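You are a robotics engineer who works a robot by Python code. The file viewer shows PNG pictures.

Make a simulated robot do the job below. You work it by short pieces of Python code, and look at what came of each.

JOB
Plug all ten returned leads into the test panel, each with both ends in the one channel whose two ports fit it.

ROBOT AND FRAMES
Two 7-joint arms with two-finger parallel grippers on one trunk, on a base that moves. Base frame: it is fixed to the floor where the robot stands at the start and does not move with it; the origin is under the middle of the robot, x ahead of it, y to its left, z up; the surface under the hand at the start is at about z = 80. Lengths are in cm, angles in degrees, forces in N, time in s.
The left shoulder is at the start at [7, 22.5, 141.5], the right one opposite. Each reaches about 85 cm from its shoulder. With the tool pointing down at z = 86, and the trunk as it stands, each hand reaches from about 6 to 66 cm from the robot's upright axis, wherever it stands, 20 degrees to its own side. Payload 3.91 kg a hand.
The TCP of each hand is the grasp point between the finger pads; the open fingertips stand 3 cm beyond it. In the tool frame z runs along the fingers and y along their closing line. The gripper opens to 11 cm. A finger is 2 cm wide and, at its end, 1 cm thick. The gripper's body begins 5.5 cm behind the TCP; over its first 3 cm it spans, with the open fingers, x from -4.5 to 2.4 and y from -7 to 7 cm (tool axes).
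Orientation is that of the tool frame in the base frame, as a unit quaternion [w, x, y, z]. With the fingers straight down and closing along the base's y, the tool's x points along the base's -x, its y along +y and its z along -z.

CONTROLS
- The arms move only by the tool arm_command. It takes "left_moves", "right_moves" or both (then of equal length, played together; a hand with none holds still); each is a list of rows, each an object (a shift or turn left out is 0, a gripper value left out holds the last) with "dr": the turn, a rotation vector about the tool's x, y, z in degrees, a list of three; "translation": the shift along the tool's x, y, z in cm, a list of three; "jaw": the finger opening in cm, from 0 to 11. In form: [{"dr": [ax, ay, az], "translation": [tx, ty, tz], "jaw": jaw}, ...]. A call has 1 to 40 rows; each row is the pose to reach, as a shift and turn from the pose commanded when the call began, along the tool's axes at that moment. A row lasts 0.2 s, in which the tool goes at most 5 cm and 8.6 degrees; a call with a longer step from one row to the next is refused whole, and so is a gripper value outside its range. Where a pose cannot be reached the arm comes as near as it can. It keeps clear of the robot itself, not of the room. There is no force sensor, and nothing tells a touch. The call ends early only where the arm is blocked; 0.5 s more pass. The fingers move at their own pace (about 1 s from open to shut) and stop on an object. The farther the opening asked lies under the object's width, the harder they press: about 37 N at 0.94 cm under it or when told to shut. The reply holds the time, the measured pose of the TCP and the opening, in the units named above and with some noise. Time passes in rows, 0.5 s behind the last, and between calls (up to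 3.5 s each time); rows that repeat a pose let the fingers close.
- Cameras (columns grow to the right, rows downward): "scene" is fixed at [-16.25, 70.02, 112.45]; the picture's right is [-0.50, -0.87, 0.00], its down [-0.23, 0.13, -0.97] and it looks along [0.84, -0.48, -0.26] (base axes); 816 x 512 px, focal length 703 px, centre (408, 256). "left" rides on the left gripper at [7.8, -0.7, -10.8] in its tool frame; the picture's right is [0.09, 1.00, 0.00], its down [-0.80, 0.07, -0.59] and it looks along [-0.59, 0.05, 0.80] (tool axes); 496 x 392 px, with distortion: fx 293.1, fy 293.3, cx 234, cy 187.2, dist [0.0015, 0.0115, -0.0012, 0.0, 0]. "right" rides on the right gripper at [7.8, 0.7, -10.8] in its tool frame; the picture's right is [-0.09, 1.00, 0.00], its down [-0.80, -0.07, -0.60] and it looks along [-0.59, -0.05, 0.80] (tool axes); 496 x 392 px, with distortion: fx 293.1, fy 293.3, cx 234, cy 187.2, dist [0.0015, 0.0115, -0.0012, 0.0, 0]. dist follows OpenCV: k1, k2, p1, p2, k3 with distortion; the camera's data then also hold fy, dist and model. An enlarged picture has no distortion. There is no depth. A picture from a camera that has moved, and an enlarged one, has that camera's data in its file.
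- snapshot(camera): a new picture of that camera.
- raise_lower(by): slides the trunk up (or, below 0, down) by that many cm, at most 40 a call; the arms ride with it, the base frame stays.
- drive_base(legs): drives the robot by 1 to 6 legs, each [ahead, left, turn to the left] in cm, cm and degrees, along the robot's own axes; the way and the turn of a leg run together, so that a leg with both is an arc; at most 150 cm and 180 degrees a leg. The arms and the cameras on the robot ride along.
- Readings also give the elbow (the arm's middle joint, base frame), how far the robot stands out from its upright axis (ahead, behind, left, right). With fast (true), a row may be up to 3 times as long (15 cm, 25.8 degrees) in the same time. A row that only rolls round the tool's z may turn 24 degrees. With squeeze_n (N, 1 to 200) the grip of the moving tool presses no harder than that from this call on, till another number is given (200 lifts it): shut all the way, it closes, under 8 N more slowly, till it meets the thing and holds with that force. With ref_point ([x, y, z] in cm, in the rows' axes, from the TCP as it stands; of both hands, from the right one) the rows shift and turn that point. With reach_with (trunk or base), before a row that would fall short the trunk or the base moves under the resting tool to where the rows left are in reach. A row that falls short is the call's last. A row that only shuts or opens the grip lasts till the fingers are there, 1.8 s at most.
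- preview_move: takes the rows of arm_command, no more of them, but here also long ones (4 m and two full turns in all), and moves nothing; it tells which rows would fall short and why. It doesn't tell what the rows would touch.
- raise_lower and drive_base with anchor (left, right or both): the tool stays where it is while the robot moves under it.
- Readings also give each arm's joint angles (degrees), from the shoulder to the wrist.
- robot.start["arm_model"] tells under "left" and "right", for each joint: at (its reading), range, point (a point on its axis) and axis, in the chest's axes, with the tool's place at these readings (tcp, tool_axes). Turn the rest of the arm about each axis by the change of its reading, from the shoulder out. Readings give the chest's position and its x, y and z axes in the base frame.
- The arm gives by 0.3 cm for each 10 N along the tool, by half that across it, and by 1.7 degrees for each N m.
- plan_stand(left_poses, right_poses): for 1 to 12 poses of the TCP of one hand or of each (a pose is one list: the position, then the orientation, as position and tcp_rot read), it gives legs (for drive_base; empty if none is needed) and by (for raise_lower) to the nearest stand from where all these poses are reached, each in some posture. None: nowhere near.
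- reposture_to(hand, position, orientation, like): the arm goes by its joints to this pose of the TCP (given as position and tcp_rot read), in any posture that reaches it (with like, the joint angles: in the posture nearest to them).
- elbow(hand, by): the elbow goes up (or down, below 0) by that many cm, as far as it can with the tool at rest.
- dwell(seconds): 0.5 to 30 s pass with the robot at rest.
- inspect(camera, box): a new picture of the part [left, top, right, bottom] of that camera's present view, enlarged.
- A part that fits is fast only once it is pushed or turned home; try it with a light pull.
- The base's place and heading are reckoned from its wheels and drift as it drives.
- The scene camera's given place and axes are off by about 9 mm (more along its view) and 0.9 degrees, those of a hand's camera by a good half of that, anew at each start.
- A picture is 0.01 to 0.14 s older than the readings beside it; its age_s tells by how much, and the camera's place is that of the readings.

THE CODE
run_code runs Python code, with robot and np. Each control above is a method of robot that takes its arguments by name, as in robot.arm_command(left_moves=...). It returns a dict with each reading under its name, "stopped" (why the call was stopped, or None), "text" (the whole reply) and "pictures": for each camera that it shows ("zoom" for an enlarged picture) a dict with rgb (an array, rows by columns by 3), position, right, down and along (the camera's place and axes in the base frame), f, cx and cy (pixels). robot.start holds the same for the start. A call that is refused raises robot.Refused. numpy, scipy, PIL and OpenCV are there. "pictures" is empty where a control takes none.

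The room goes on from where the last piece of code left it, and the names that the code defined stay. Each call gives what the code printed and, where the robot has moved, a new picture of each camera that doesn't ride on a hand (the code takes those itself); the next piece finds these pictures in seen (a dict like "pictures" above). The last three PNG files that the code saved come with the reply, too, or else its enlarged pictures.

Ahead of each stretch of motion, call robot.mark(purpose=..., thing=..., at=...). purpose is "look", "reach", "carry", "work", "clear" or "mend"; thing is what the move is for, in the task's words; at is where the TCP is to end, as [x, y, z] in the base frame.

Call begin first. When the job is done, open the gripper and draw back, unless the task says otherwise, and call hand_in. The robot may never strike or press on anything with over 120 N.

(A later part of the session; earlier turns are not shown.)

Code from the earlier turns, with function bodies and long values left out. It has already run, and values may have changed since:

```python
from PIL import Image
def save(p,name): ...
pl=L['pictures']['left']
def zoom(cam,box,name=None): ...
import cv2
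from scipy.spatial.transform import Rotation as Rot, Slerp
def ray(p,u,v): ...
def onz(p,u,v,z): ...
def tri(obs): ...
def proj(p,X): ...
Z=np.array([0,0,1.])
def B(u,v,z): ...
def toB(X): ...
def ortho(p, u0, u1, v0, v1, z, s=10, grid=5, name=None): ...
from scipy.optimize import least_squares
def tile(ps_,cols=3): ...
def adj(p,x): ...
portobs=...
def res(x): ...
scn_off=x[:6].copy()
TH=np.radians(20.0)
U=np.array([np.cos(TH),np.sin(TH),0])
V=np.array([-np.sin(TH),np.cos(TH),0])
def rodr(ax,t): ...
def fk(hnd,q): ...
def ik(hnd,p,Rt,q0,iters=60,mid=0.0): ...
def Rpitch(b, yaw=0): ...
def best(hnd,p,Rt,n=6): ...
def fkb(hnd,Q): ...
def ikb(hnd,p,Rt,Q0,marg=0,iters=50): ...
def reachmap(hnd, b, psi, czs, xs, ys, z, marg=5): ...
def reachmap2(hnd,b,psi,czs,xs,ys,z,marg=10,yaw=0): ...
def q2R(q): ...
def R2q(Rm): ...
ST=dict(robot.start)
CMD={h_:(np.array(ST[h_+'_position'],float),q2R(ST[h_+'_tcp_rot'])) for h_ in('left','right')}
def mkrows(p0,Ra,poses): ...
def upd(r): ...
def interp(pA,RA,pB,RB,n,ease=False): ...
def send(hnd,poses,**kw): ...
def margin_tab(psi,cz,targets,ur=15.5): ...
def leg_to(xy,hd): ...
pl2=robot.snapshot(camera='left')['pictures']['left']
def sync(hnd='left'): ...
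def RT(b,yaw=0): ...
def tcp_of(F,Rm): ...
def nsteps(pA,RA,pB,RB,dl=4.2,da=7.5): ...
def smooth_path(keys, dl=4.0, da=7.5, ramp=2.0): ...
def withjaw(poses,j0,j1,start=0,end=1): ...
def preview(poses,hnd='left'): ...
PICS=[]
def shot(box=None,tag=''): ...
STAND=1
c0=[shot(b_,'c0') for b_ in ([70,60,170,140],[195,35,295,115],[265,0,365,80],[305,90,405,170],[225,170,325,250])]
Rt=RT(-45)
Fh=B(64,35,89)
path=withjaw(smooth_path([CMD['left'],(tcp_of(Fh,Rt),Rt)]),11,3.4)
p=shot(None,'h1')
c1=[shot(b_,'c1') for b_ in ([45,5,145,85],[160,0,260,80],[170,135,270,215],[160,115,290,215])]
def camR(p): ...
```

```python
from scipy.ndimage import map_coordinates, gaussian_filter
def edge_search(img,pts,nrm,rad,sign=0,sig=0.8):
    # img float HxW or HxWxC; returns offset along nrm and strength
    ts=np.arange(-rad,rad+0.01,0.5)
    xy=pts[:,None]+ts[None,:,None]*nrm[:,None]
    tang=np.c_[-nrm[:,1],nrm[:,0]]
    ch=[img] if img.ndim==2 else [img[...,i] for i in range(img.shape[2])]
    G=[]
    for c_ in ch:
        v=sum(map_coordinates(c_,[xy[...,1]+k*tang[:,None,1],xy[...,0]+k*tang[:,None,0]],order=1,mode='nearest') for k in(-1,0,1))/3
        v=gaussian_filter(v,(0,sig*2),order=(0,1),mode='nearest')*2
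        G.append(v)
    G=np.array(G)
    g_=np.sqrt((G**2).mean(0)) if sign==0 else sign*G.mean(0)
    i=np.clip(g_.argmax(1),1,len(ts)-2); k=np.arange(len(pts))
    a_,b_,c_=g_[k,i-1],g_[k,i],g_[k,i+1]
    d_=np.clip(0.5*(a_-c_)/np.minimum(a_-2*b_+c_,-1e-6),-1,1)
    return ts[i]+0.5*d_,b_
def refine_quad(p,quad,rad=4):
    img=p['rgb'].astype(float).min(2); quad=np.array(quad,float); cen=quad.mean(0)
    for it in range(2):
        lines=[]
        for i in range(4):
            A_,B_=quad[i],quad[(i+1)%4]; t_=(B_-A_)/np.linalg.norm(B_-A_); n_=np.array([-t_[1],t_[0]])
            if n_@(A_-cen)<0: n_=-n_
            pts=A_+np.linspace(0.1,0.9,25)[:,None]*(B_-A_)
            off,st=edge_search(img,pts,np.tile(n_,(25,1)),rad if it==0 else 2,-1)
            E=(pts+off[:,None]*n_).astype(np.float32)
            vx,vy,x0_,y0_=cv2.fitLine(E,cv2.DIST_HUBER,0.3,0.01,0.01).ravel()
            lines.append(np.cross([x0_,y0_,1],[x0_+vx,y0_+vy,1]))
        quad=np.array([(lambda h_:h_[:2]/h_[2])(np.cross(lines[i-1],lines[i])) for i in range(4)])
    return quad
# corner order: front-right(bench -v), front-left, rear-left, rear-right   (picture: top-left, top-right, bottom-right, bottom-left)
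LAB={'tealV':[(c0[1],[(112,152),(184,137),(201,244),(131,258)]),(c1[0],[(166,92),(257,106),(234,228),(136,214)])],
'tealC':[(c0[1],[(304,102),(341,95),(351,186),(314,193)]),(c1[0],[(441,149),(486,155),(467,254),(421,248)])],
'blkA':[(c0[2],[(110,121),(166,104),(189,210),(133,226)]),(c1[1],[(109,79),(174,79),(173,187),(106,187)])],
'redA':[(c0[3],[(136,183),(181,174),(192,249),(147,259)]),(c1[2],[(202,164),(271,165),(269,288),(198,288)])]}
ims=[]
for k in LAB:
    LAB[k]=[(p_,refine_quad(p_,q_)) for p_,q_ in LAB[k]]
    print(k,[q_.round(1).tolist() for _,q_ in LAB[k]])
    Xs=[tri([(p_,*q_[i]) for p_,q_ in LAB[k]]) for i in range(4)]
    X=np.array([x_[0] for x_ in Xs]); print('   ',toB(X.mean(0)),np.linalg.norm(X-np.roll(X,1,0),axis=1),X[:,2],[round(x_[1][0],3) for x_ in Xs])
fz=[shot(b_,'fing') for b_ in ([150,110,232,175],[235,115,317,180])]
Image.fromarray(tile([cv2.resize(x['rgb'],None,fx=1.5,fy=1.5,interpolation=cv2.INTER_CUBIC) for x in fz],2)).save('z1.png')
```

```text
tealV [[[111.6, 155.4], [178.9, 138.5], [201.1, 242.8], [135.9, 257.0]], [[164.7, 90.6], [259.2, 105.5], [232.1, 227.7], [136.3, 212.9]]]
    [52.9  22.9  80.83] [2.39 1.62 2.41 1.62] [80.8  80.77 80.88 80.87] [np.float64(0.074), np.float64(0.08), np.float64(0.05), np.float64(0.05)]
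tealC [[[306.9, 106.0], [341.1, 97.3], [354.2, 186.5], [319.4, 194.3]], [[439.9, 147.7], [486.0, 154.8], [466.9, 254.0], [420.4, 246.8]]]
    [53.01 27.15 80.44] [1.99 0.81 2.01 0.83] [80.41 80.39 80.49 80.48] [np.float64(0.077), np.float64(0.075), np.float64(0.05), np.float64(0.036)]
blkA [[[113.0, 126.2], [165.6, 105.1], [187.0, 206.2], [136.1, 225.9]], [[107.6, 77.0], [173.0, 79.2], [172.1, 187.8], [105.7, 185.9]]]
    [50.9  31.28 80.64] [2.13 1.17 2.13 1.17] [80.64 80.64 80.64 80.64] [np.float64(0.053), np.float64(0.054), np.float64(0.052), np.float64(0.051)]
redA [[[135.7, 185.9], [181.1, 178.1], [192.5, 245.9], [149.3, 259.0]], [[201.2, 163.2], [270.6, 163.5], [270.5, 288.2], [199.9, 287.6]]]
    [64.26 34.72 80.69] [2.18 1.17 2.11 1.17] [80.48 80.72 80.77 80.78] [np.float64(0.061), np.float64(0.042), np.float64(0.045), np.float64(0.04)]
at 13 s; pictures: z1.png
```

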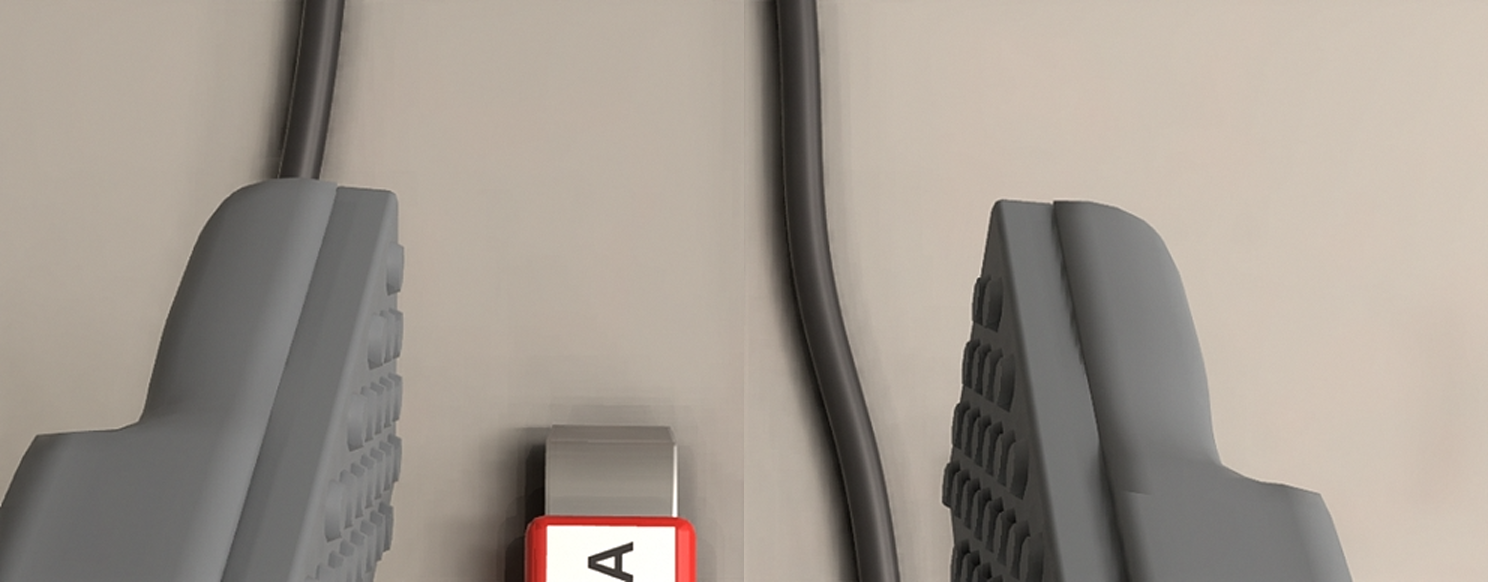

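```python
MT=np.array([7.8,-0.7,-10.8]); 
u_,s_,vt=np.linalg.svd(np.array([[0.088,-0.8012,-0.592],[0.996,0.0707,0.052],[0.0,-0.5942,0.8043]])); MR=u_@vt
HE=np.zeros(6)
def toolpose(p):
    Rt_=camR(p)@MR.T; return p['position']-Rt_@MT,Rt_
def cal(p,he=None,d=None):
    he=HE if he is None else he
    pt,Rt_=toolpose(p)
    if d is not None: pt=pt+d[:3]; Rt_=Rot.from_rotvec(np.radians(d[3:])).as_matrix()@Rt_
    Rc=Rt_@Rot.from_rotvec(np.radians(he[3:])).as_matrix()@MR
    q=dict(p); q['position']=pt+Rt_@(MT+he[:3]); q['right'],q['down'],q['along']=Rc.T; return q
def intool(p,he=None):
    he=HE if he is None else he
    Rc=Rot.from_rotvec(np.radians(he[3:])).as_matrix()@MR
    q=dict(p); q['position']=MT+he[:3]; q['right'],q['down'],q['along']=Rc.T; return q
FING=[(c0[0],-10.99/2,(236,313)),(c0[3],10.99/2,(151,260)),(fz[0],-3.35/2,(262,127.5)),(fz[1],3.35/2,(168.7,133.5))]
FEDGE=[(fz[0],-3.35/2,(296/1.5,578/1.5)),(fz[1],3.35/2,(303/1.5,578/1.5))]
def fing_res(he,fx,fzz,dy):
    r=[]
    for p_,y_,uv in FING: r+=list((proj(intool(p_,he),[fx,y_+np.sign(y_)*dy,fzz])[0][0]-uv)/1.5)
    for p_,y_,uv in FEDGE:
        ab=proj(intool(p_,he),[[fx,y_+np.sign(y_)*dy,fzz],[fx,y_+np.sign(y_)*dy,-1]])[0]; t_=ab[1]-ab[0]; t_/=np.linalg.norm(t_)
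        r.append(((uv-ab[0])@[-t_[1],t_[0]])/2.5)
    return r
def labpts(c,yaw,L_,W_):
    pdir=-np.array([np.cos(yaw),np.sin(yaw),0]); w=np.array([-np.sin(yaw),np.cos(yaw),0])
    return np.array([c+pdir*L_/2-w*W_/2,c+pdir*L_/2+w*W_/2,c-pdir*L_/2+w*W_/2,c-pdir*L_/2-w*W_/2])
names=['tealV','tealC','blkA','redA']
def res(x):
    he=x[:6]; r=list(he[:3]/0.35)+list(he[3:]/0.35)+fing_res(he,*x[6:9])+[(x[6]-0.98)/0.05,(x[7]-2.98)/0.05,x[8]/0.08]
    d=x[9:15]; r+=list(d[:3]/0.08)+list(d[3:]/0.12)
    for i,k in enumerate(names):
        c_=x[15+6*i:21+6*i]; X=labpts(c_[:3],c_[3],c_[4],c_[5])
        for j,(p_,q_) in enumerate(LAB[k]):
            w_=np.ones((4,1))/0.4
            if j==0 and k=='blkA': w_[0]=0.1
            if j==0 and k=='redA': w_[2]=0.1
            r+=list(((proj(cal(p_,he,d if j==0 else None),X)[0]-q_)*w_).ravel())
    r.append((x[15+12+2]-x[15+18+2])/0.03)
    return np.array(r)
x0=np.r_[np.zeros(6),1,3,0,np.zeros(6),B(52.9,22.9,80.8),TH,2.4,1.6,B(53,27.15,80.4),TH,2,0.8,B(50.9,31.3,80.6),TH,2.1,1.2,B(64.3,34.7,80.6),TH,2.1,1.2]
sol=least_squares(res,x0,loss='soft_l1'); x=sol.x
cov=np.linalg.inv(sol.jac.T@sol.jac)
print('he',x[:6],'sd',np.sqrt(np.diag(cov))[:6]);print(x[6:9],x[9:15])
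for i,k in enumerate(names): c_=x[15+6*i:21+6*i]; print(k,toB(c_[:3]),np.degrees(c_[3]-TH),c_[4:],np.sqrt(cov[17+6*i,17+6*i]))
print(res(x))
HE=x[:6].copy()
```

```text
he [-0.19  0.38  0.01  0.09  0.48 -0.34] sd [0.08 0.04 0.08 0.14 0.2  0.12]
[0.96 2.99 0.1 ] [ 0.09 -0.06  0.04 -0.05  0.01  0.09]
tealV [52.97 23.25 80.86] -3.505509726074386 [2.36 1.62] 0.13862474325269414
tealC [53.04 27.48 80.47] -3.684252008349322 [1.95 0.81] 0.14234288759829145
blkA [50.91 31.59 80.68] 4.22879595908131 [2.13 1.16] 0.14527438552117206
redA [64.23 35.11 80.66] 3.7893123684235035 [2.1  1.16] 0.1485149995979025
[-0.53  1.09  0.03  0.27  1.36 -0.97 -0.92  0.12 -0.24 -0.29  1.1   0.16 -0.71  0.07 -0.19  3.63 -0.41  0.14  1.28  1.17 -0.79  0.47 -0.4   0.06  0.73 -0.03
  4.33  0.18  7.08 -0.72 -2.3  -0.17 -1.32  0.4  -0.91  0.31 -1.9   0.06  0.65 -0.23  1.69 -1.3   5.44  0.13  6.97 -0.94 -2.25  1.92 -2.81  0.59 -1.18  0.7
 -0.95 -0.14  0.91 -0.6   0.91  0.01 -0.04 -0.1  -0.93  0.32  0.11  0.72  0.09 -0.18  0.16 -0.04  0.63 -0.34  0.1  -0.24 -0.51  3.32 14.73 -0.07  0.01 -0.08
 -0.06 -1.06 -1.86 -0.46 -0.84  0.13 -0.01 -0.07 -0.09  0.31  0.77  0.67]
at 13 s; pictures: none, as the robot has not moved
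```

```python
def syncp(p): CMD['left']=toolpose(p)
def Fof(p): pt,Rt_=toolpose(p); return pt+3*Rt_[:,2]
def show(ps_,name='z1.png',cols=3,rot=True,scale=1):
    ims=[(x_['rgb'] if isinstance(x_,dict) else x_) for x_ in ps_]
    if rot: ims=[i_[::-1,::-1] for i_ in ims]
    im=tile(ims,min(cols,len(ims)))
    if scale!=1: im=cv2.resize(im,None,fx=scale,fy=scale,interpolation=cv2.INTER_CUBIC if scale>1 else cv2.INTER_AREA)
    Image.fromarray(im).save(name)
def boxat(X,w=83,p=None):
    p=PICS_last_full if p is None else p
    uv=proj(cal(p),X)[0][0]; h_=w*388/496
    u_=np.clip(uv[0],w/2,496-w/2); v_=np.clip(uv[1],h_/2,392-h_/2)
    return [u_-w/2,v_-h_/2,u_+w/2,v_+h_/2]
syncp(c1[-1]); print(toB(Fof(c1[-1])))
c_=x[15+18:21+18]; yaw=np.degrees(c_[3]-TH)
Rt=RT(-45,yaw); pdir=-np.array([np.cos(c_[3]),np.sin(c_[3]),0])
Fg=c_[:3]+0.15*pdir; Fg[2]=80.62
path=withjaw(smooth_path([CMD['left'],(tcp_of(Fg+[0,0,3],Rt),Rt),(tcp_of(Fg,Rt),Rt)],dl=3),3.4,2.8,0,0.5)
print(len(path))
r=send('left',path)
pf=shot(None,'g0'); PICS_last_full=pf
print('camTCP err',toolpose(pf)[0]-CMD['left'][0],np.degrees(Rot.from_matrix(toolpose(pf)[1]@CMD['left'][1].T).as_rotvec()))
c2=[shot(boxat(c_[:3],100),'c2'),shot(boxat(x[15+12:18+12],83),'c2'),shot(boxat(x[15+6:18+6],83),'c2')]
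show([pf]+c2,cols=2,rot=False)
zz=zoom('scene',[140,335,276,420],'z2.png')
```

```text
[63.96 35.51 88.83]
5
t 14.4 stopped None | err [ 0.14 -0.16  0.35] [0.22 0.15 0.35] gap 2.78 q [-8.5, 53.1, -97.1, 12.6, -1.4, 82.6, 158.5]
camTCP err [ 0.06 -0.29  0.19] [0.22 0.13 0.37]
at 14 s; pictures: scene, z1.png, z2.png
```

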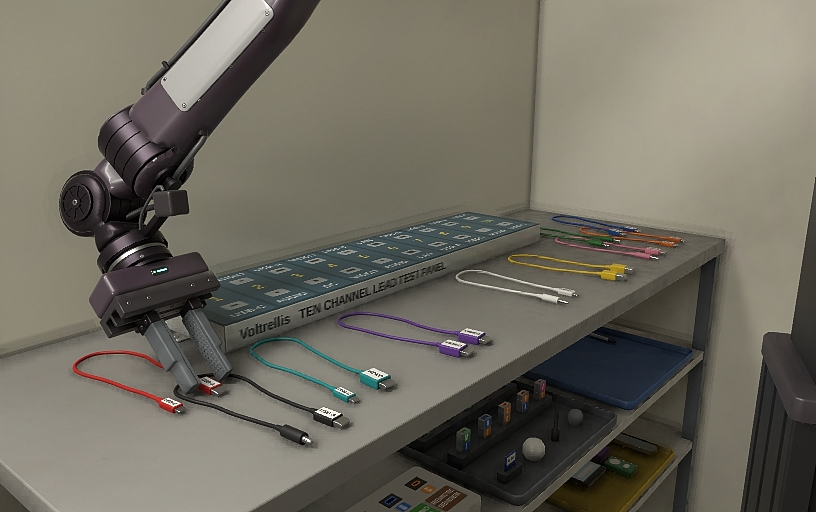

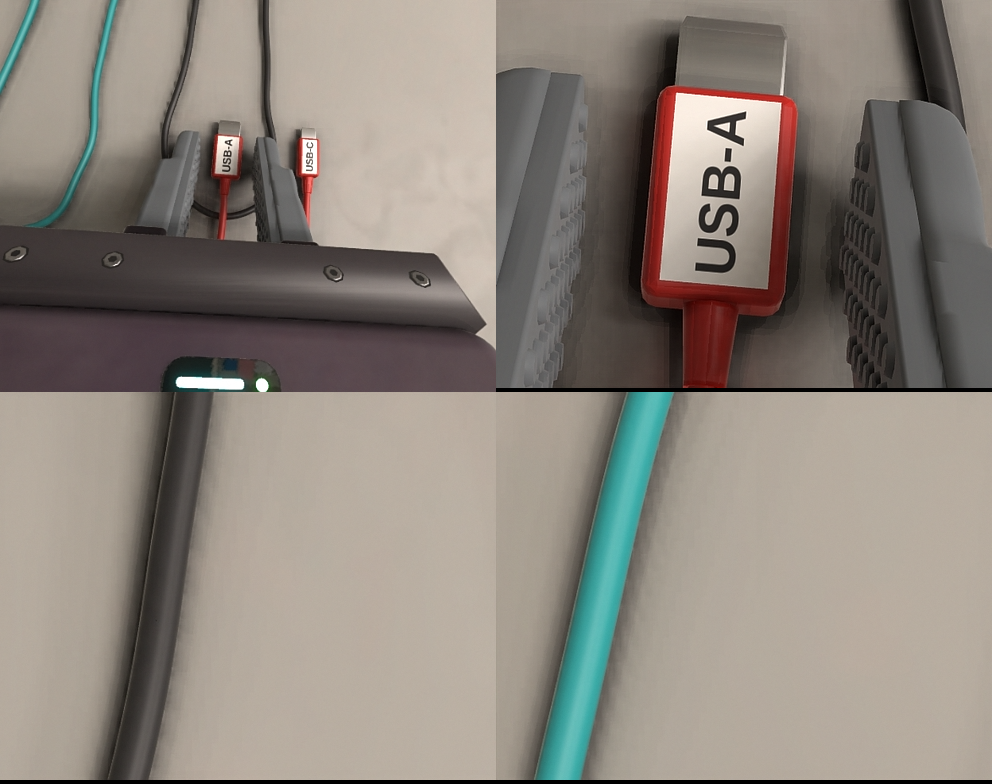

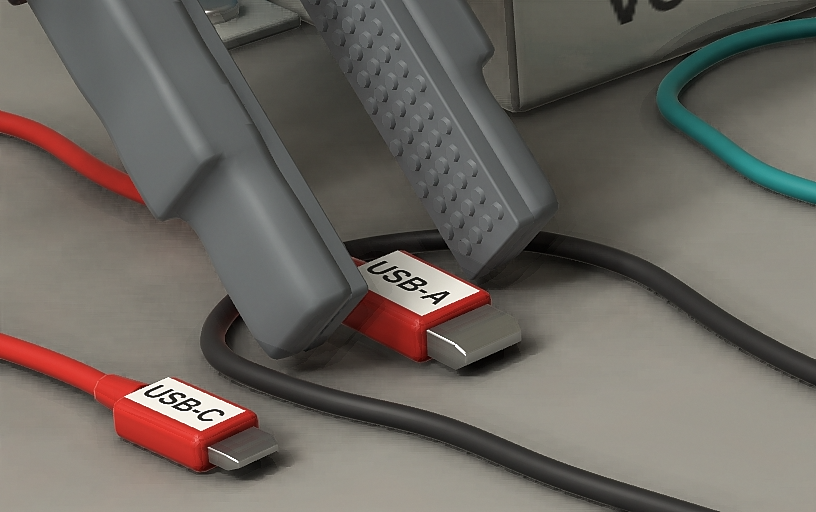

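```python
qd=refine_quad(c2[0],[(177,92),(284,97),(271,289),(163,281)],5); print(qd)
LAB['redA'].append((c2[0],qd))
def res(x):
    he=x[:6]; r=list(he[:3]/0.35)+list(he[3:]/0.35)+fing_res(he,*x[6:9])+[(x[6]-0.98)/0.05,(x[7]-2.98)/0.05,x[8]/0.08]
    ds=[x[9:15],x[39:45],None]
    for d in ds[:2]: r+=list(d[:3]/0.06)+list(d[3:]/0.1)
    for i,k in enumerate(names):
        c_=x[15+6*i:21+6*i]; X=labpts(c_[:3],c_[3],c_[4],c_[5])
        for j,(p_,q_) in enumerate(LAB[k]):
            w_=np.ones((4,1))/0.4
            if j==0 and k=='blkA': w_[0]=0.1
            if j==0 and k=='redA': w_[2]=0.1
            if j==0 and k[:4]=='teal': w_[:2]=0.2
            r+=list(((proj(cal(p_,he,ds[j]),X)[0]-q_)*w_).ravel())
    r.append((x[15+12+2]-x[15+18+2])/0.03)
    return np.array(r)
sol=least_squares(res,np.r_[x[:39],np.zeros(6)],loss='soft_l1'); x=sol.x
cov=np.linalg.inv(sol.jac.T@sol.jac)
print('he',x[:6],'sd',np.sqrt(np.diag(cov))[:6]);print(x[6:9],x[9:15],x[39:45])
for i,k in enumerate(names): c_=x[15+6*i:21+6*i]; print(k,toB(c_[:3]),np.degrees(c_[3]-TH),np.round(c_[4:],3).tolist(),np.sqrt(cov[17+6*i,17+6*i]))
print(res(x)[-25:]); HE=x[:6].copy()
print('F',toB(Fof(pf)))
sA=zoom('scene',[296,395,376,445]); sC=zoom('scene',[320,360,410,415])
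show([sA,sC],'z2.png',1,rot=False); print(sA['f'],sC['f'],sA['rgb'].shape)
```

```text
[[179.63  92.  ]
 [285.1  102.2 ]
 [271.3  289.01]
 [162.92 279.31]]
he [-0.05  0.46  0.04  0.37  0.   -0.22] sd [0.07 0.05 0.07 0.15 0.15 0.12]
[0.98 2.98 0.1 ] [ 0.02 -0.1  -0.03 -0.17  0.01  0.09] [-0.   -0.23 -0.   -0.01 -0.   -0.19]
tealV [52.98 23.05 80.92] -3.8952664573839297 [2.32, 1.616] 0.09218525855136984
tealC [53.06 27.27 80.52] -3.8602952398571717 [1.919, 0.815] 0.08897282950202627
blkA [50.91 31.37 80.65] 4.136814058867138 [2.119, 1.162] 0.08472577331167579
redA [64.21 34.86 80.65] 3.752652521027796 [2.101, 1.166] 0.09030509986896457
[ 2.7  14.32  0.18 -0.26 -0.07 -0.09 -1.64 -2.78 -0.86 -0.21  0.04  0.28  0.01 -0.62  0.2   0.5  -0.08  0.03  0.61 -0.43 -0.75 -0.04  0.31  0.49  0.15]
F [64.03 34.8  80.81]
7174.2 6377.1 (512, 816, 3)
at 14 s; pictures: z2.png
```

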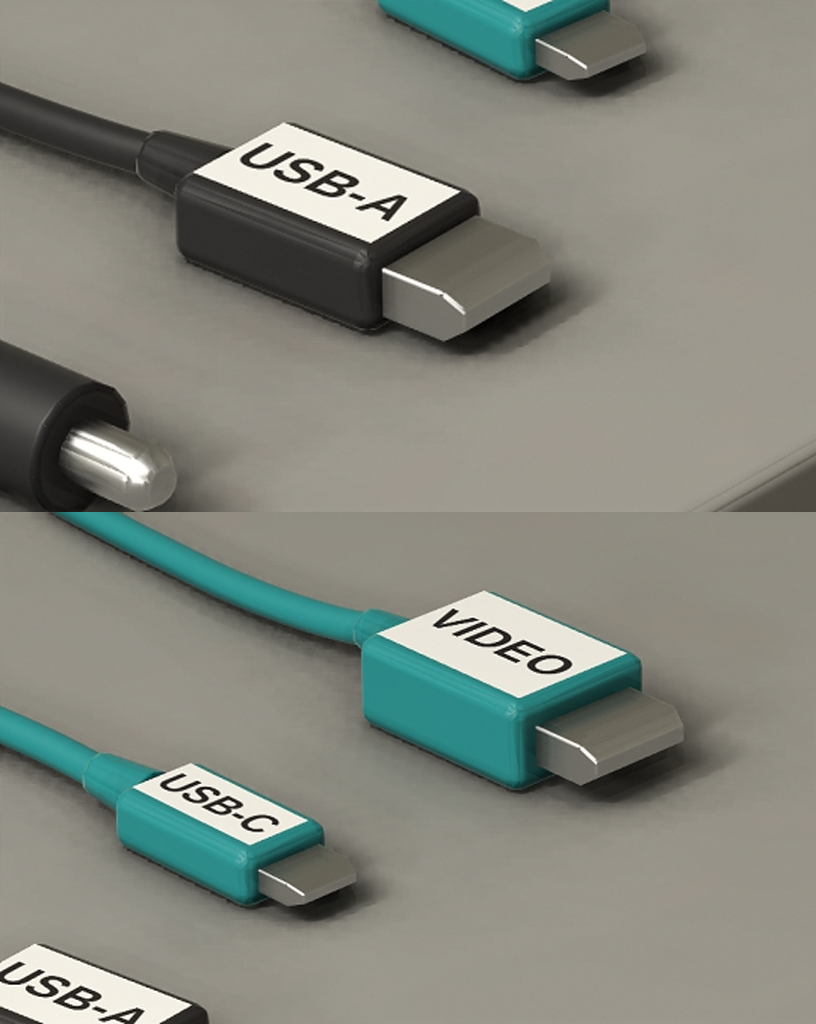

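```python
p0,Ra=CMD['left']; p1=p0+B(0,0.05,-0.2)
r=send('left',[(p1,Ra,2.4),(p1,Ra,0)])
pf=shot(None,'g1'); PICS_last_full=pf
print('camTCP err',toolpose(pf)[0]-CMD['left'][0],np.degrees(Rot.from_matrix(toolpose(pf)[1]@CMD['left'][1].T).as_rotvec()))
c3=shot(boxat(c_[:3]+0.4*pdir,100),'c3')
show([c3],rot=False,scale=1.5)
zz=zoom('scene',[140,335,276,420],'z2.png')
```

```text
t 15.2 stopped None | err [ 0.04 -0.28  0.38] [0.12 0.13 0.39] gap 1.45 q [-8.7, 51.7, -97.0, 10.3, -1.2, 83.7, 158.7]
camTCP err [ 0.11 -0.33  0.14] [0.2  0.26 0.35]
at 15 s; pictures: scene, z1.png, z2.png
```

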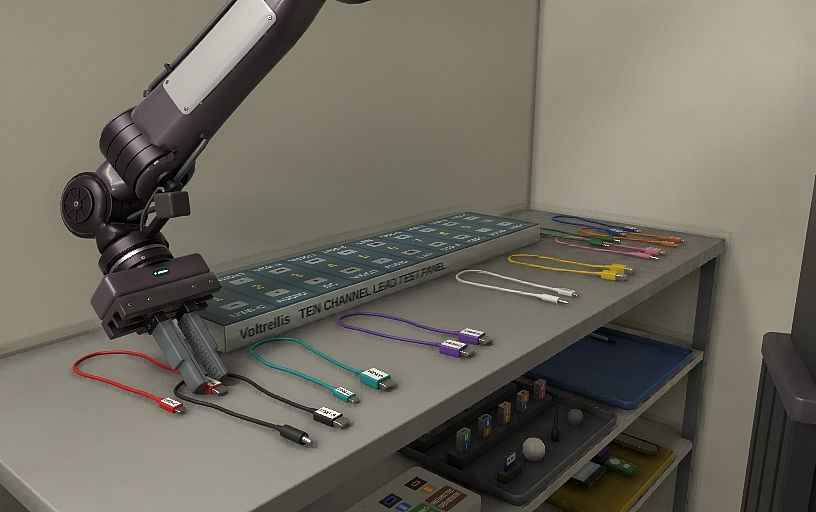

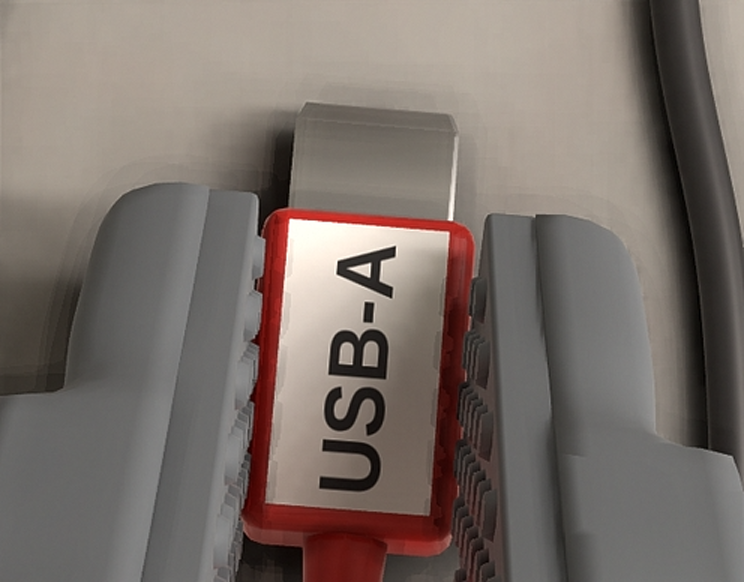

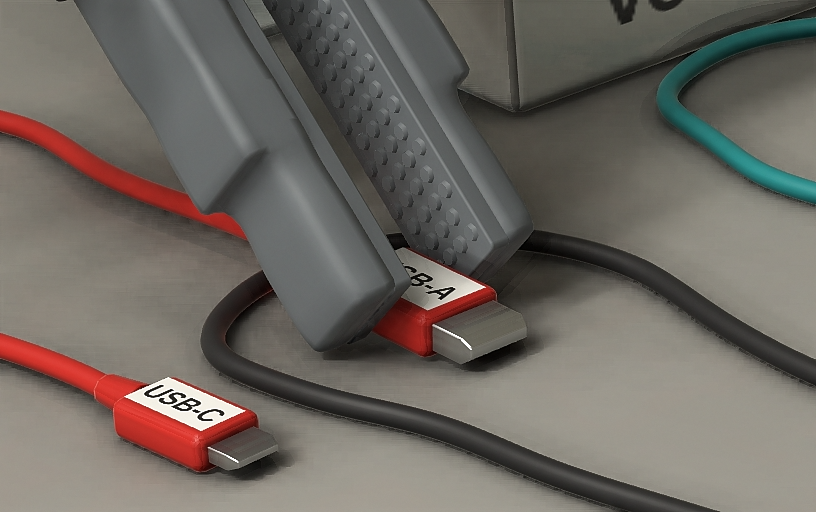

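```python
PL={'A':dict(lL=2.10,lW=1.166,L=2.4,W=1.6,H=0.8,l=1.1,w=1.2,h=0.45),
    'C':dict(lL=1.92,lW=0.815,L=2.2,W=1.2,H=0.66,l=0.7,w=0.83,h=0.26),
    'V':dict(lL=2.32,lW=1.616,L=2.6,W=2.1,H=1.1,l=1.0,w=1.4,h=0.45)}
# plug frame: origin label-centre lowered to the plug axis; columns p (to tip), w, n (label side); w = n x p
def lab_model(T):
    a_,b_,c_=T['lL']/2,T['lW']/2,T['H']/2
    return np.array([[a_,b_,c_],[a_,-b_,c_],[-a_,-b_,c_],[-a_,b_,c_]])
s45=np.sqrt(0.5)
RPN=np.array([[s45,0,s45],[0,-1,0],[s45,0,-s45]]).T   # nominal plug axes in tool frame
print(np.linalg.det(RPN))
def fit_hand_label(p,quad,T,prior=(0.1,3,1.0,1.0)):
    q=intool(p)
    def rs(x):
        Rp=RPN@Rot.from_rotvec(np.radians(x[3:])).as_matrix()
        X=x[:3]+lab_model(T)@Rp.T
        return np.r_[((proj(q,X)[0]-quad)/0.3).ravel(),x[3]/prior[2],x[4]/prior[1]]
    s=least_squares(rs,np.array([0,0,3,0,0,0.]),loss='soft_l1'); x=s.x
    Rp=RPN@Rot.from_rotvec(np.radians(x[3:])).as_matrix()
    print('  plug centre - F (p,w,n):',np.round(RPN.T@(x[:3]-[0,0,3]),3).tolist(),'roll,pitch,yaw',x[3:],'res',(s.fun[:8]*0.3))
    return x[:3],Rp
o2,Rp2=fit_hand_label(c2[0],qd,PL['A'])
qd3=refine_quad(c3,np.array([(289,219),(449,232),(432,517),(266,503)])/1.5,3); print(qd3)
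o3,Rp3=fit_hand_label(c3,qd3,PL['A'])
def onplug(p,o,Rp,uv,n):
    q=intool(p); d=Rp.T@ray(q,*uv); c=Rp.T@(q['position']-o); return c+d*(n-c[2])/d[2]
for uv,n in (((305,101),0.09),((452,114),0.09),((297,118),0.225),((459,133),0.225),((290,200),0.225),((453,215),0.225),((370,214),0.3),((350,535),0.3)):
    print(uv,onplug(c3,o3,Rp3,np.array(uv)/1.5,n))
```

```text
1.0
  plug centre - F (p,w,n): [-0.194, -0.042, -0.538] roll,pitch,yaw [ 0.54  0.57 -0.39] res [-0.15  0.04  0.22 -0.   -0.12 -0.08  0.07  0.04]
[[192.47 145.3 ]
 [299.31 154.06]
 [286.01 343.54]
 [176.19 334.97]]
  plug centre - F (p,w,n): [-0.303, -0.003, -0.372] roll,pitch,yaw [-0.86  0.43 -0.11] res [-0.25 -0.07  0.15  0.1  -0.08  0.02  0.16 -0.05]
(305, 101) [2.07 0.54 0.09]
(452, 114) [ 2.06 -0.55  0.09]
(297, 118) [1.88 0.59 0.22]
(459, 133) [ 1.87 -0.61  0.23]
(290, 200) [1.25 0.59 0.22]
(453, 215) [ 1.23 -0.61  0.22]
(370, 214) [ 1.16 -0.    0.3 ]
(350, 535) [-1.22 -0.04  0.3 ]
at 15 s; pictures: none, as the robot has not moved
```

```python
PL['A']['l']=0.88
def plug_to_tool(c,Rpl,o,Rp):
    Rt_=Rpl@Rp.T; return c-Rt_@o,Rt_
PAN=dict(th=20.0,u0=75.6,v0=23.5,z=83.3,pitch=6.5,row=7.3)
def panaxes(P=None):
    P=PAN if P is None else P; t_=np.radians(P['th'])
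    return np.array([np.cos(t_),np.sin(t_),0]),np.array([-np.sin(t_),np.cos(t_),0])
def port(ch,row,P=None):
    P=PAN if P is None else P; Uu,Vv=panaxes(P)
    return (P['u0']+row*P['row'])*Uu+(P['v0']-(ch-1)*P['pitch'])*Vv+P['z']*Z
def Rins():
    Uu,Vv=panaxes(); return np.array([-Z,-Vv,-Uu]).T
T=PL['A']; G=(o3,RPN)
hov=plug_to_tool(port(1,1)+Z*(T['L']/2+T['l']+2.5),Rins(),*G)
p0,Ra=CMD['left']
Rmid=RT(0,2)
keys=[(p0,Ra),(p0+[0,0,4],Ra),(tcp_of(B(73,29.5,91),Rmid),Rmid),hov]
path=smooth_path(keys); print(len(path),preview(path))
robot.mark(purpose='carry',thing='red lead, USB-A plug to channel 1',at=list(plug_to_tool(port(1,1)+Z*T['L']/2,Rins(),*G)[0]))
r=send('left',path); print(ST['left_elbow'])
pf=shot(None,'i0'); PICS_last_full=pf
print('camTCP err',toolpose(pf)[0]-CMD['left'][0],np.degrees(Rot.from_matrix(toolpose(pf)[1]@CMD['left'][1].T).as_rotvec()))
show([pf],scale=2)
```

```text
16 every row is in reach
t 18.7 stopped None | err [-0.   -0.36  0.23] [-0.05  0.05  0.57] gap 1.45 q [-12.7, 89.0, -84.5, 90.6, 29.1, -42.2, 148.2]
[54.65, 43.28, 138.75]
camTCP err [-0.06 -0.23  0.27] [0.06 0.08 0.51]
at 19 s; pictures: scene, z1.png
```

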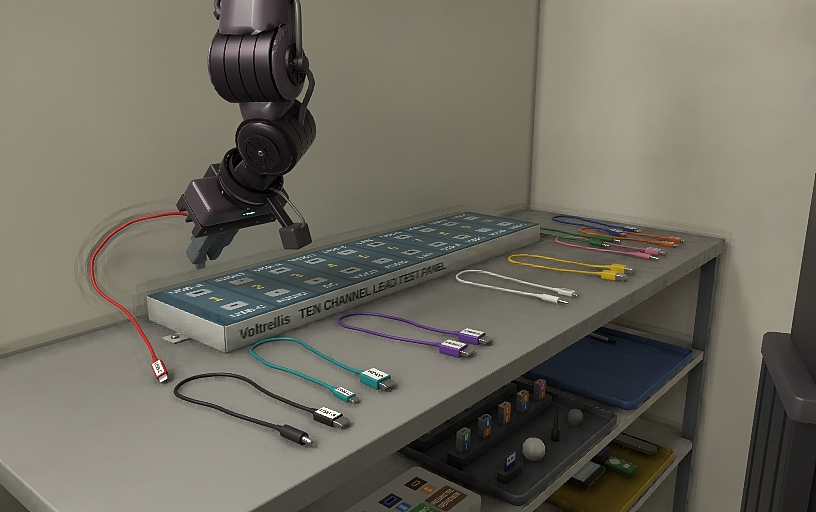

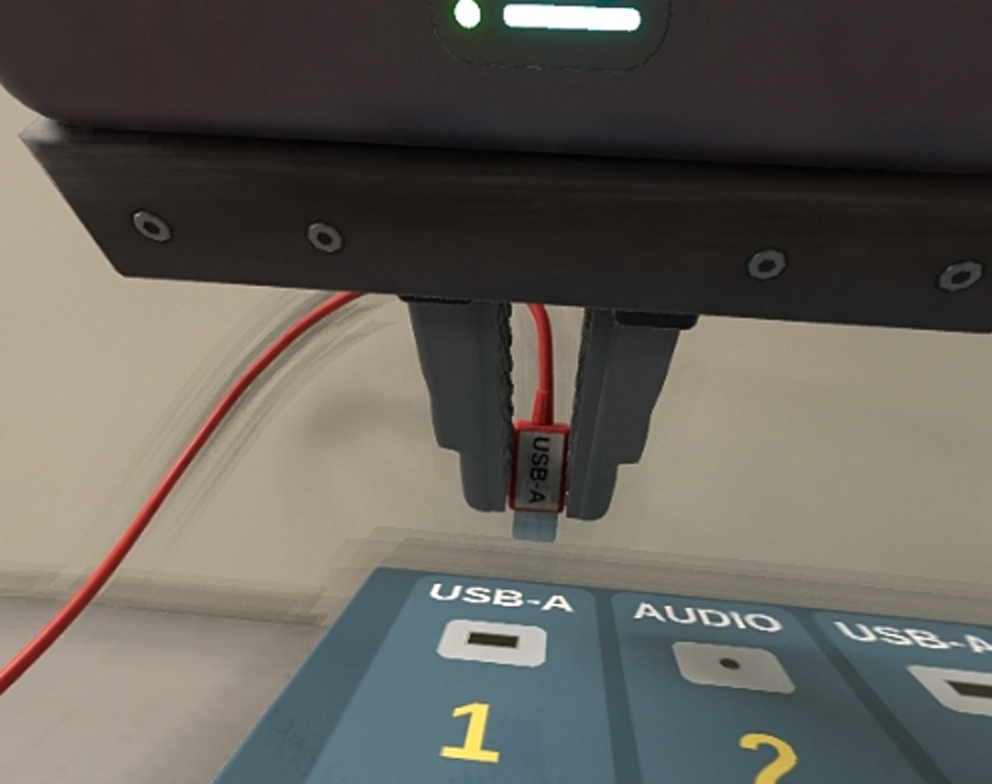

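```python
PICS_last_full=pf
i1=[shot(b_,'i1') for b_ in ([205,30,295,100],[85,20,175,90],[0,5,83,70],[180,105,280,185])]
show(i1,cols=2,rot=False)
zz=zoom('scene',[70,190,330,400],'z2.png')
```

```text
at 19 s; pictures: z1.png, z2.png
```

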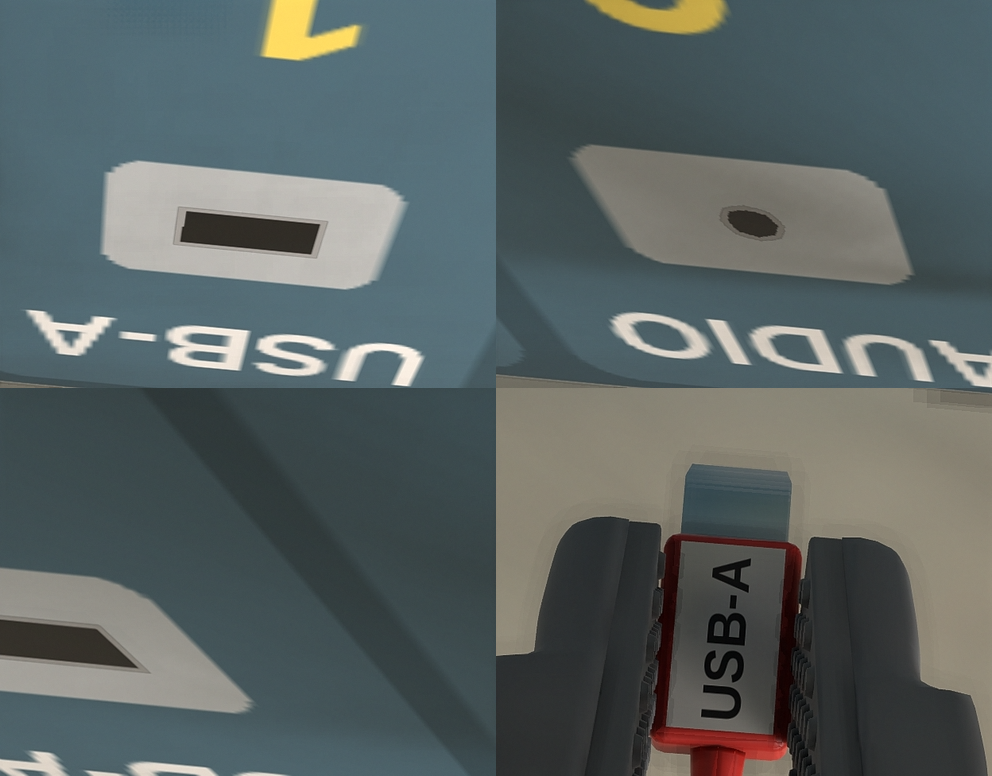

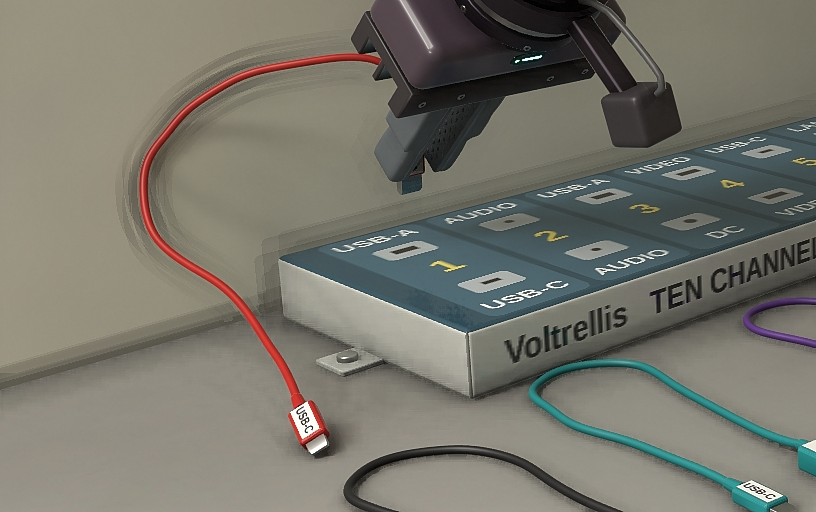

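```python
def inv(p): q=dict(p); q['rgb']=255-p['rgb']; return q
hq=refine_quad(inv(i1[0]),[(186,212),(321,224),(311,254),(181,240)],3); print(hq)
for zt in (83.0,83.3,83.6):
    X=np.array([toB(onz(cal(i1[0]),*uv,zt)) for uv in hq]); a2=toB(onz(cal(i1[1]),256,223,zt))
    print(zt,X.mean(0),np.linalg.norm(X-np.roll(X,1,0),axis=1),a2,a2-X.mean(0), 'ch3 corner',toB(onz(cal(i1[2]),138,278,zt)),toB(onz(cal(i1[2]),99,240,zt)))
    print('   near1',toB(onz(cal(c0[4]),246,254,zt)),'near2',toB(onz(cal(c0[4]),48.5,297,zt)))
    print('   plate',[toB(onz(cal(i1[0]),*uv,zt))[:2] for uv in((103,215),(392,240),(260,172),(240,279))])
```

```text
[[186.43 210.75]
 [319.73 223.79]
 [310.67 253.98]
 [179.09 241.22]]
83.0 [82.7  24.33 83.  ] [0.59 1.37 0.59 1.4 ] [82.74 17.63 83.  ] [ 0.04 -6.7   0.  ] ch3 corner [83.04 11.64 83.  ] [82.47 11.65 83.  ]
   near1 [75.13 24.12 83.  ] near2 [75.23 17.63 83.  ]
   plate [array([82.64, 22.8 ]), array([82.56, 25.8 ]), array([81.6, 24.3]), array([83.64, 24.34])]
83.3 [82.19 24.28 83.3 ] [0.57 1.33 0.57 1.36] [82.23 17.8  83.3 ] [ 0.04 -6.48  0.  ] ch3 corner [82.52 12.01 83.3 ] [81.96 12.03 83.3 ]
   near1 [74.84 24.15 83.3 ] near2 [74.94 17.72 83.3 ]
   plate [array([82.13, 22.81]), array([82.05, 25.71]), array([81.12, 24.25]), array([83.1, 24.3])]
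83.6 [81.67 24.23 83.6 ] [0.55 1.28 0.55 1.31] [81.71 17.98 83.6 ] [ 0.04 -6.26  0.  ] ch3 corner [82.   12.39 83.6 ] [81.46 12.4  83.6 ]
   near1 [74.56 24.18 83.6 ] near2 [74.66 17.8  83.6 ]
   plate [array([81.62, 22.81]), array([81.55, 25.61]), array([80.65, 24.21]), array([82.56, 24.25])]
at 19 s; pictures: none, as the robot has not moved
```

```python
PORTS={1:'CA',2:'UU',3:'DA',4:'VV',5:'UC',6:'LL',7:'AA',8:'VC',9:'UA',10:'CC'}  # near, far ; U audio, D dc
HOLE={'A':[1.33,0.56],'C':[0.95,0.37],'V':[1.52,0.56],'L':[1.29,0.92],'U':[0.46,0.46],'D':[0.67,0.67]}
PLATE=[2.88,1.98]
def port_edges(ch,row,plate=True,hole=True):
    E=[]  # (du,dv,nu,nv,sign): sign +1 brighter outward
    if plate:
        w_,h_=PLATE[0]/2,PLATE[1]/2
        for s in(-1,1):
            for t in np.linspace(-1,1,9)*(w_-0.45): E.append((s*h_,t,s,0,-1))
            for t in np.linspace(-1,1,7)*(h_-0.45): E.append((t,s*w_,0,s,-1))
    if hole:
        k=PORTS[ch][row]; w_,h_=np.array(HOLE[k])/2
        if k in'UD':
            for a_ in np.arange(16)*np.pi/8: E.append((w_*np.cos(a_),w_*np.sin(a_),np.cos(a_),np.sin(a_),1))
        else:
            for s in(-1,1):
                for t in np.linspace(-1,1,9)*(w_-0.1): E.append((s*h_,t,s,0,1))
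                for t in np.linspace(-1,1,5)*(h_-0.08): E.append((t,s*w_,0,s,1))
    return np.array(E)
def pan_pts(ch,row,E,P):
    Uu,Vv=panaxes(P); c=port(ch,row,P)
    X=c+E[:,:1]*Uu+E[:,1:2]*Vv; Tn=-E[:,3:4]*Uu+E[:,2:3]*Vv; N=E[:,2:3]*Uu+E[:,3:4]*Vv
    return X,Tn,N
def find_edges(q,X,Tn,N,sign,rad,minst=6,gray=None):
    uv,d=proj(q,X); t2=proj(q,X+0.01*Tn)[0]-uv; t2/=np.linalg.norm(t2,axis=1)[:,None]; n2=np.c_[-t2[:,1],t2[:,0]]
    n2*=np.sign(((proj(q,X+0.01*N)[0]-uv)*n2).sum(1))[:,None]
    Hh,Ww=q['rgb'].shape[:2]; ok=(d>1)&(uv[:,0]>3)&(uv[:,0]<Ww-4)&(uv[:,1]>3)&(uv[:,1]<Hh-4)
    off=np.zeros(len(X));st=np.zeros(len(X))
    for s in np.unique(sign):
        m=ok&(sign==s)
        if m.any():
            img=q['rgb'].astype(float) if s==0 else (q['rgb'][...,0].astype(float) if gray is None else gray)
            off[m],st[m]=edge_search(img,uv[m],n2[m],rad,s)
    ok&=(st>minst)&(np.abs(off)<rad-0.6)
    return uv+off[:,None]*n2,n2,ok
def overlay(q,X,col=(255,0,255),img=None,sc=1):
    img=np.ascontiguousarray(cv2.resize(q['rgb'],None,fx=sc,fy=sc,interpolation=cv2.INTER_CUBIC)) if img is None else img
    uv,d=proj(q,X)
    for (u_,v_),d_ in zip(uv,d):
        if d_>0 and abs(u_)<3000 and abs(v_)<3000: cv2.circle(img,(int(round(((u_+0.5)*sc-0.5)*8)),int(round(((v_+0.5)*sc-0.5)*8))),8,col,-1,cv2.LINE_AA,3)
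    return img
def fit_panel(qs,plist,P0,rads=(10,5,3),tilt=0.25,thsd=1.0,zsd=1.0,verbose=True):
    # qs: calibrated pictures from ONE camera pose. returns panel params and small camera tilt
    P0=dict(P0); x=np.zeros(6); cen=port(*plist[0],P0)
    def mk(x):
        P=dict(P0); P['th']+=x[3]; P['z']+=x[2]; Uu,Vv=panaxes(P); c=cen+x[0]*U+x[1]*V
        P['u0']=c@Uu-plist[0][1]*P['row']; P['v0']=c@Vv+(plist[0][0]-1)*P['pitch']
        d=np.r_[0,0,0,x[4]*U+x[5]*V]
        return P,[adj(q,d) for q in qs],d
    for rad in rads:
        P,qq,d=mk(x); C=[]
        for i,q in enumerate(qq):
            for ch,row in plist:
                E=port_edges(ch,row); X,Tn,N=pan_pts(ch,row,E,P)
                e_,n2,ok=find_edges(q,X,Tn,N,E[:,4],max(2,rad*q['f']/1600))
                if ok.sum()>3: C.append((i,ch,row,E[ok],e_[ok],n2[ok]))
        def rs(x):
            P,qq,d=mk(x); r=[((proj(qq[i],pan_pts(ch,row,E,P)[0])[0]-e_)*n2).sum(1)/(0.8 if qq[i]['f']>600 else 0.3) for i,ch,row,E,e_,n2 in C]
            return np.concatenate(r+[np.repeat(x[4:6]/tilt,4),np.repeat(x[3]/thsd,4),np.repeat(x[2]/zsd,4)])
        s=least_squares(rs,x,loss='soft_l1'); x=s.x
    P,qq,d=mk(x)
    if verbose: print('  panel',{k:round(float(v),3) for k,v in P.items()},'tilt',x[4:6],'n',len(s.fun),'med',np.median(np.abs(s.fun)).round(2),[(ch,row,len(E)) for i,ch,row,E,e_,n2 in C])
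    return P,d,qq
for pitch in (6.4,6.5):
    P0=dict(th=20.2,u0=74.9,v0=24.0,z=83.33,pitch=pitch,row=7.3); Uu,Vv=panaxes(P0); c=B(82.15,24.28,0); P0['u0']=c@Uu-7.3; P0['v0']=c@Vv
    P,d,qq=fit_panel([cal(p_) for p_ in i1[:3]],[(1,1),(2,1),(3,1)],P0); print(toB(port(1,1,P)))
ims=[]
for q in qq:
    X=np.concatenate([pan_pts(ch,1,port_edges(ch,1),P)[0] for ch in(1,2,3)]); ims.append(overlay(q,X))
qd4=refine_quad(i1[3],[(185,154),(290,162),(278,346),(171,339)],3)
o4,Rp4=fit_hand_label(i1[3],qd4,PL['A'])
show(ims,rot=False)
s1=zoom('scene',[165,250,245,305],'z2.png')
```

```text
panel {'th': 20.235, 'u0': 74.843, 'v0': 23.938, 'z': 83.471, 'pitch': 6.4, 'row': 7.3} tilt [ 0.13 -0.35] n 148 med 1.19 [(1, 1, 51), (2, 1, 45), (3, 1, 36)]
[82.04 24.28 83.47]
  panel {'th': 20.47, 'u0': 75.091, 'v0': 23.597, 'z': 83.262, 'pitch': 6.5, 'row': 7.3} tilt [-0.01 -0.02] n 149 med 0.89 [(1, 1, 51), (2, 1, 46), (3, 1, 36)]
[82.19 24.27 83.26]
  plug centre - F (p,w,n): [-0.301, -0.003, -0.391] roll,pitch,yaw [-0.8  -0.01 -0.06] res [-0.23 -0.07  0.13  0.1  -0.06  0.02  0.14 -0.05]
at 19 s; pictures: z1.png, z2.png
```

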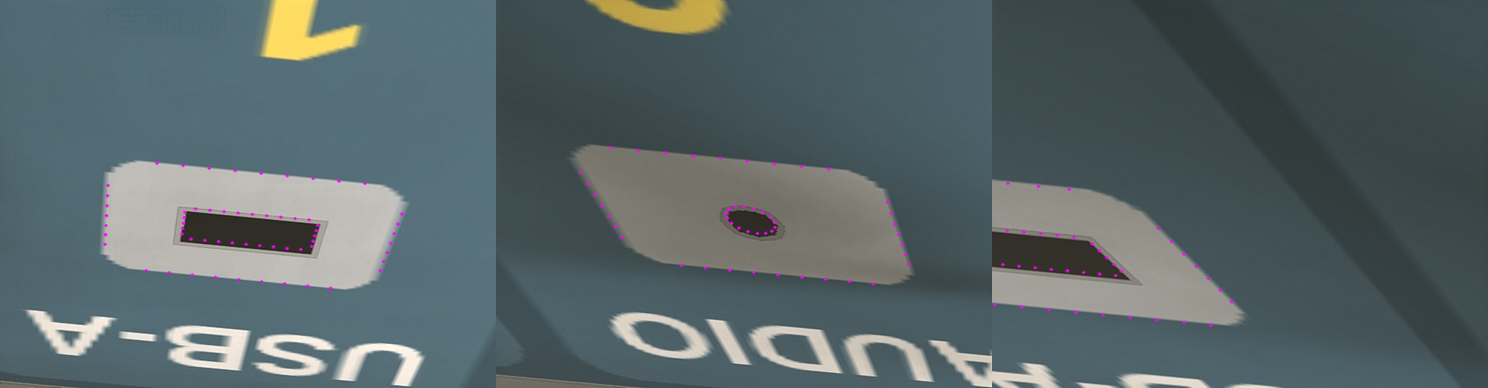

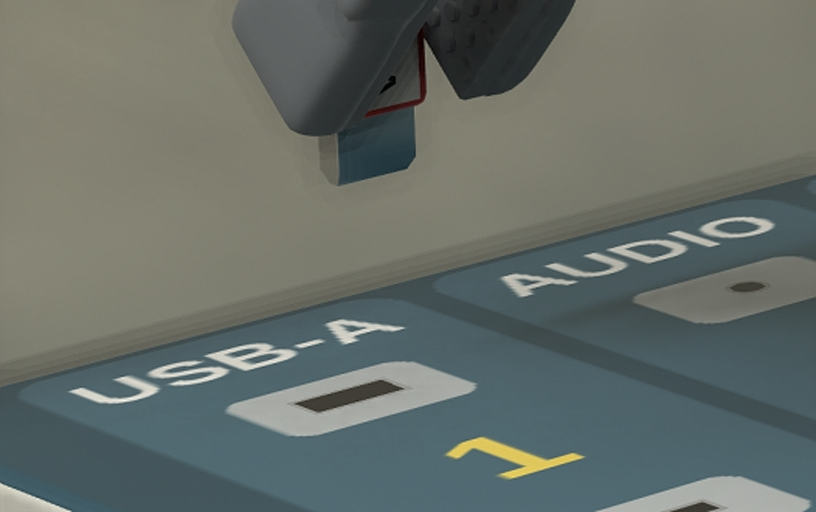

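```python
PLATE=[2.93,1.98]; HZ=0.025
def pan_pts(ch,row,E,P):
    Uu,Vv=panaxes(P); c=port(ch,row,P)
    X=c+E[:,:1]*Uu+E[:,1:2]*Vv+(E[:,4:5]>0)*HZ*Z; Tn=-E[:,3:4]*Uu+E[:,2:3]*Vv; N=E[:,2:3]*Uu+E[:,3:4]*Vv
    return X,Tn,N
P,d,qq=fit_panel([cal(p_) for p_ in i1[:3]],[(1,1),(2,1),(3,1)],P); print(toB(port(1,1,P)))
# scene camera pose against the panel (+ row spacing)
sz=[zoom('scene',b_) for b_ in ([170,255,306,340],[290,235,426,320],[400,190,536,275])]
def fit_scene(P,sz,x0,free_row=True):
    x=np.r_[x0,P['row']]
    def mk(x):
        P2=dict(P); P2['u0']=P['u0']+P['row']-x[6]; P2['row']=x[6]; return P2
    def rs0(x): return np.concatenate([proj(adj(p_,x[:6]),port(ch,row,mk(x)))[0][0]-[u_,v_] for cn,p_,ch,row,u_,v_ in portobs if cn=='s']+[(x[:6]-x0)/3])
    x=least_squares(rs0,x).x
    for rad in(3,2.5):
        C=[]
        for i,p_ in enumerate(sz):
            q=adj(p_,x[:6])
            for ch in range(1,11):
                for row in(0,1):
                    E=port_edges(ch,row); X,Tn,N=pan_pts(ch,row,E,mk(x)); e_,n2,ok=find_edges(q,X,Tn,N,E[:,4],rad)
                    if ok.sum()>10: C.append((i,ch,row,E[ok],e_[ok],n2[ok]))
        def rs(x):
            qq=[adj(p_,x[:6]) for p_ in sz]; P2=mk(x)
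            return np.concatenate([((proj(qq[i],pan_pts(ch,row,E,P2)[0])[0]-e_)*n2).sum(1)/0.5 for i,ch,row,E,e_,n2 in C]+[(x[:6]-x0)/2])
        s=least_squares(rs,x,loss='soft_l1'); x=s.x
    print('scene',x,'n',len(s.fun),np.median(np.abs(s.fun)))
    return x
xs=fit_scene(P,sz,scn_off)
def nose_model(T):
    a_=T['L']/2; b_=a_+T['l']; w_=T['w']/2; h_=T['h']/2; c_=0.2; pts=[]
    for s in(-1,1):
        for t in(-1,1):
            pts+=[[p_,s*w_,t*h_] for p_ in np.linspace(a_,b_-c_,5)]; pts.append([b_,s*(w_-0.055),t*h_*0.4])
    return np.array(pts)
pt,Rt_=toolpose(i1[3]); Rd=Rot.from_rotvec(np.radians(d[3:])).as_matrix(); cp=cal(i1[3])['position']
Xn=(pt+(o4+nose_model(PL['A'])@Rp4.T)@Rt_.T-cp)@Rd.T+cp
print('tip',toB(Xn[5::6].mean(0)))
q=adj(s1,xs[:6]); im=overlay(q,Xn); im=overlay(q,pan_pts(1,1,port_edges(1,1),P)[0],img=im,col=(0,255,0))
show([im[60:460,200:520]],rot=False,scale=2)
```

```text
panel {'th': 20.257, 'u0': 75.035, 'v0': 23.917, 'z': 83.22, 'pitch': 6.5, 'row': 7.3} tilt [0.07 0.06] n 160 med 0.97 [(1, 1, 60), (2, 1, 48), (3, 1, 36)]
[82.23 24.29 83.22]
scene [-0.42 -0.87 -1.4  -0.08  0.32  0.76  7.3 ] n 1240 0.6595632457779874
tip [82.73 23.33 86.04]
at 19 s; pictures: z1.png
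```

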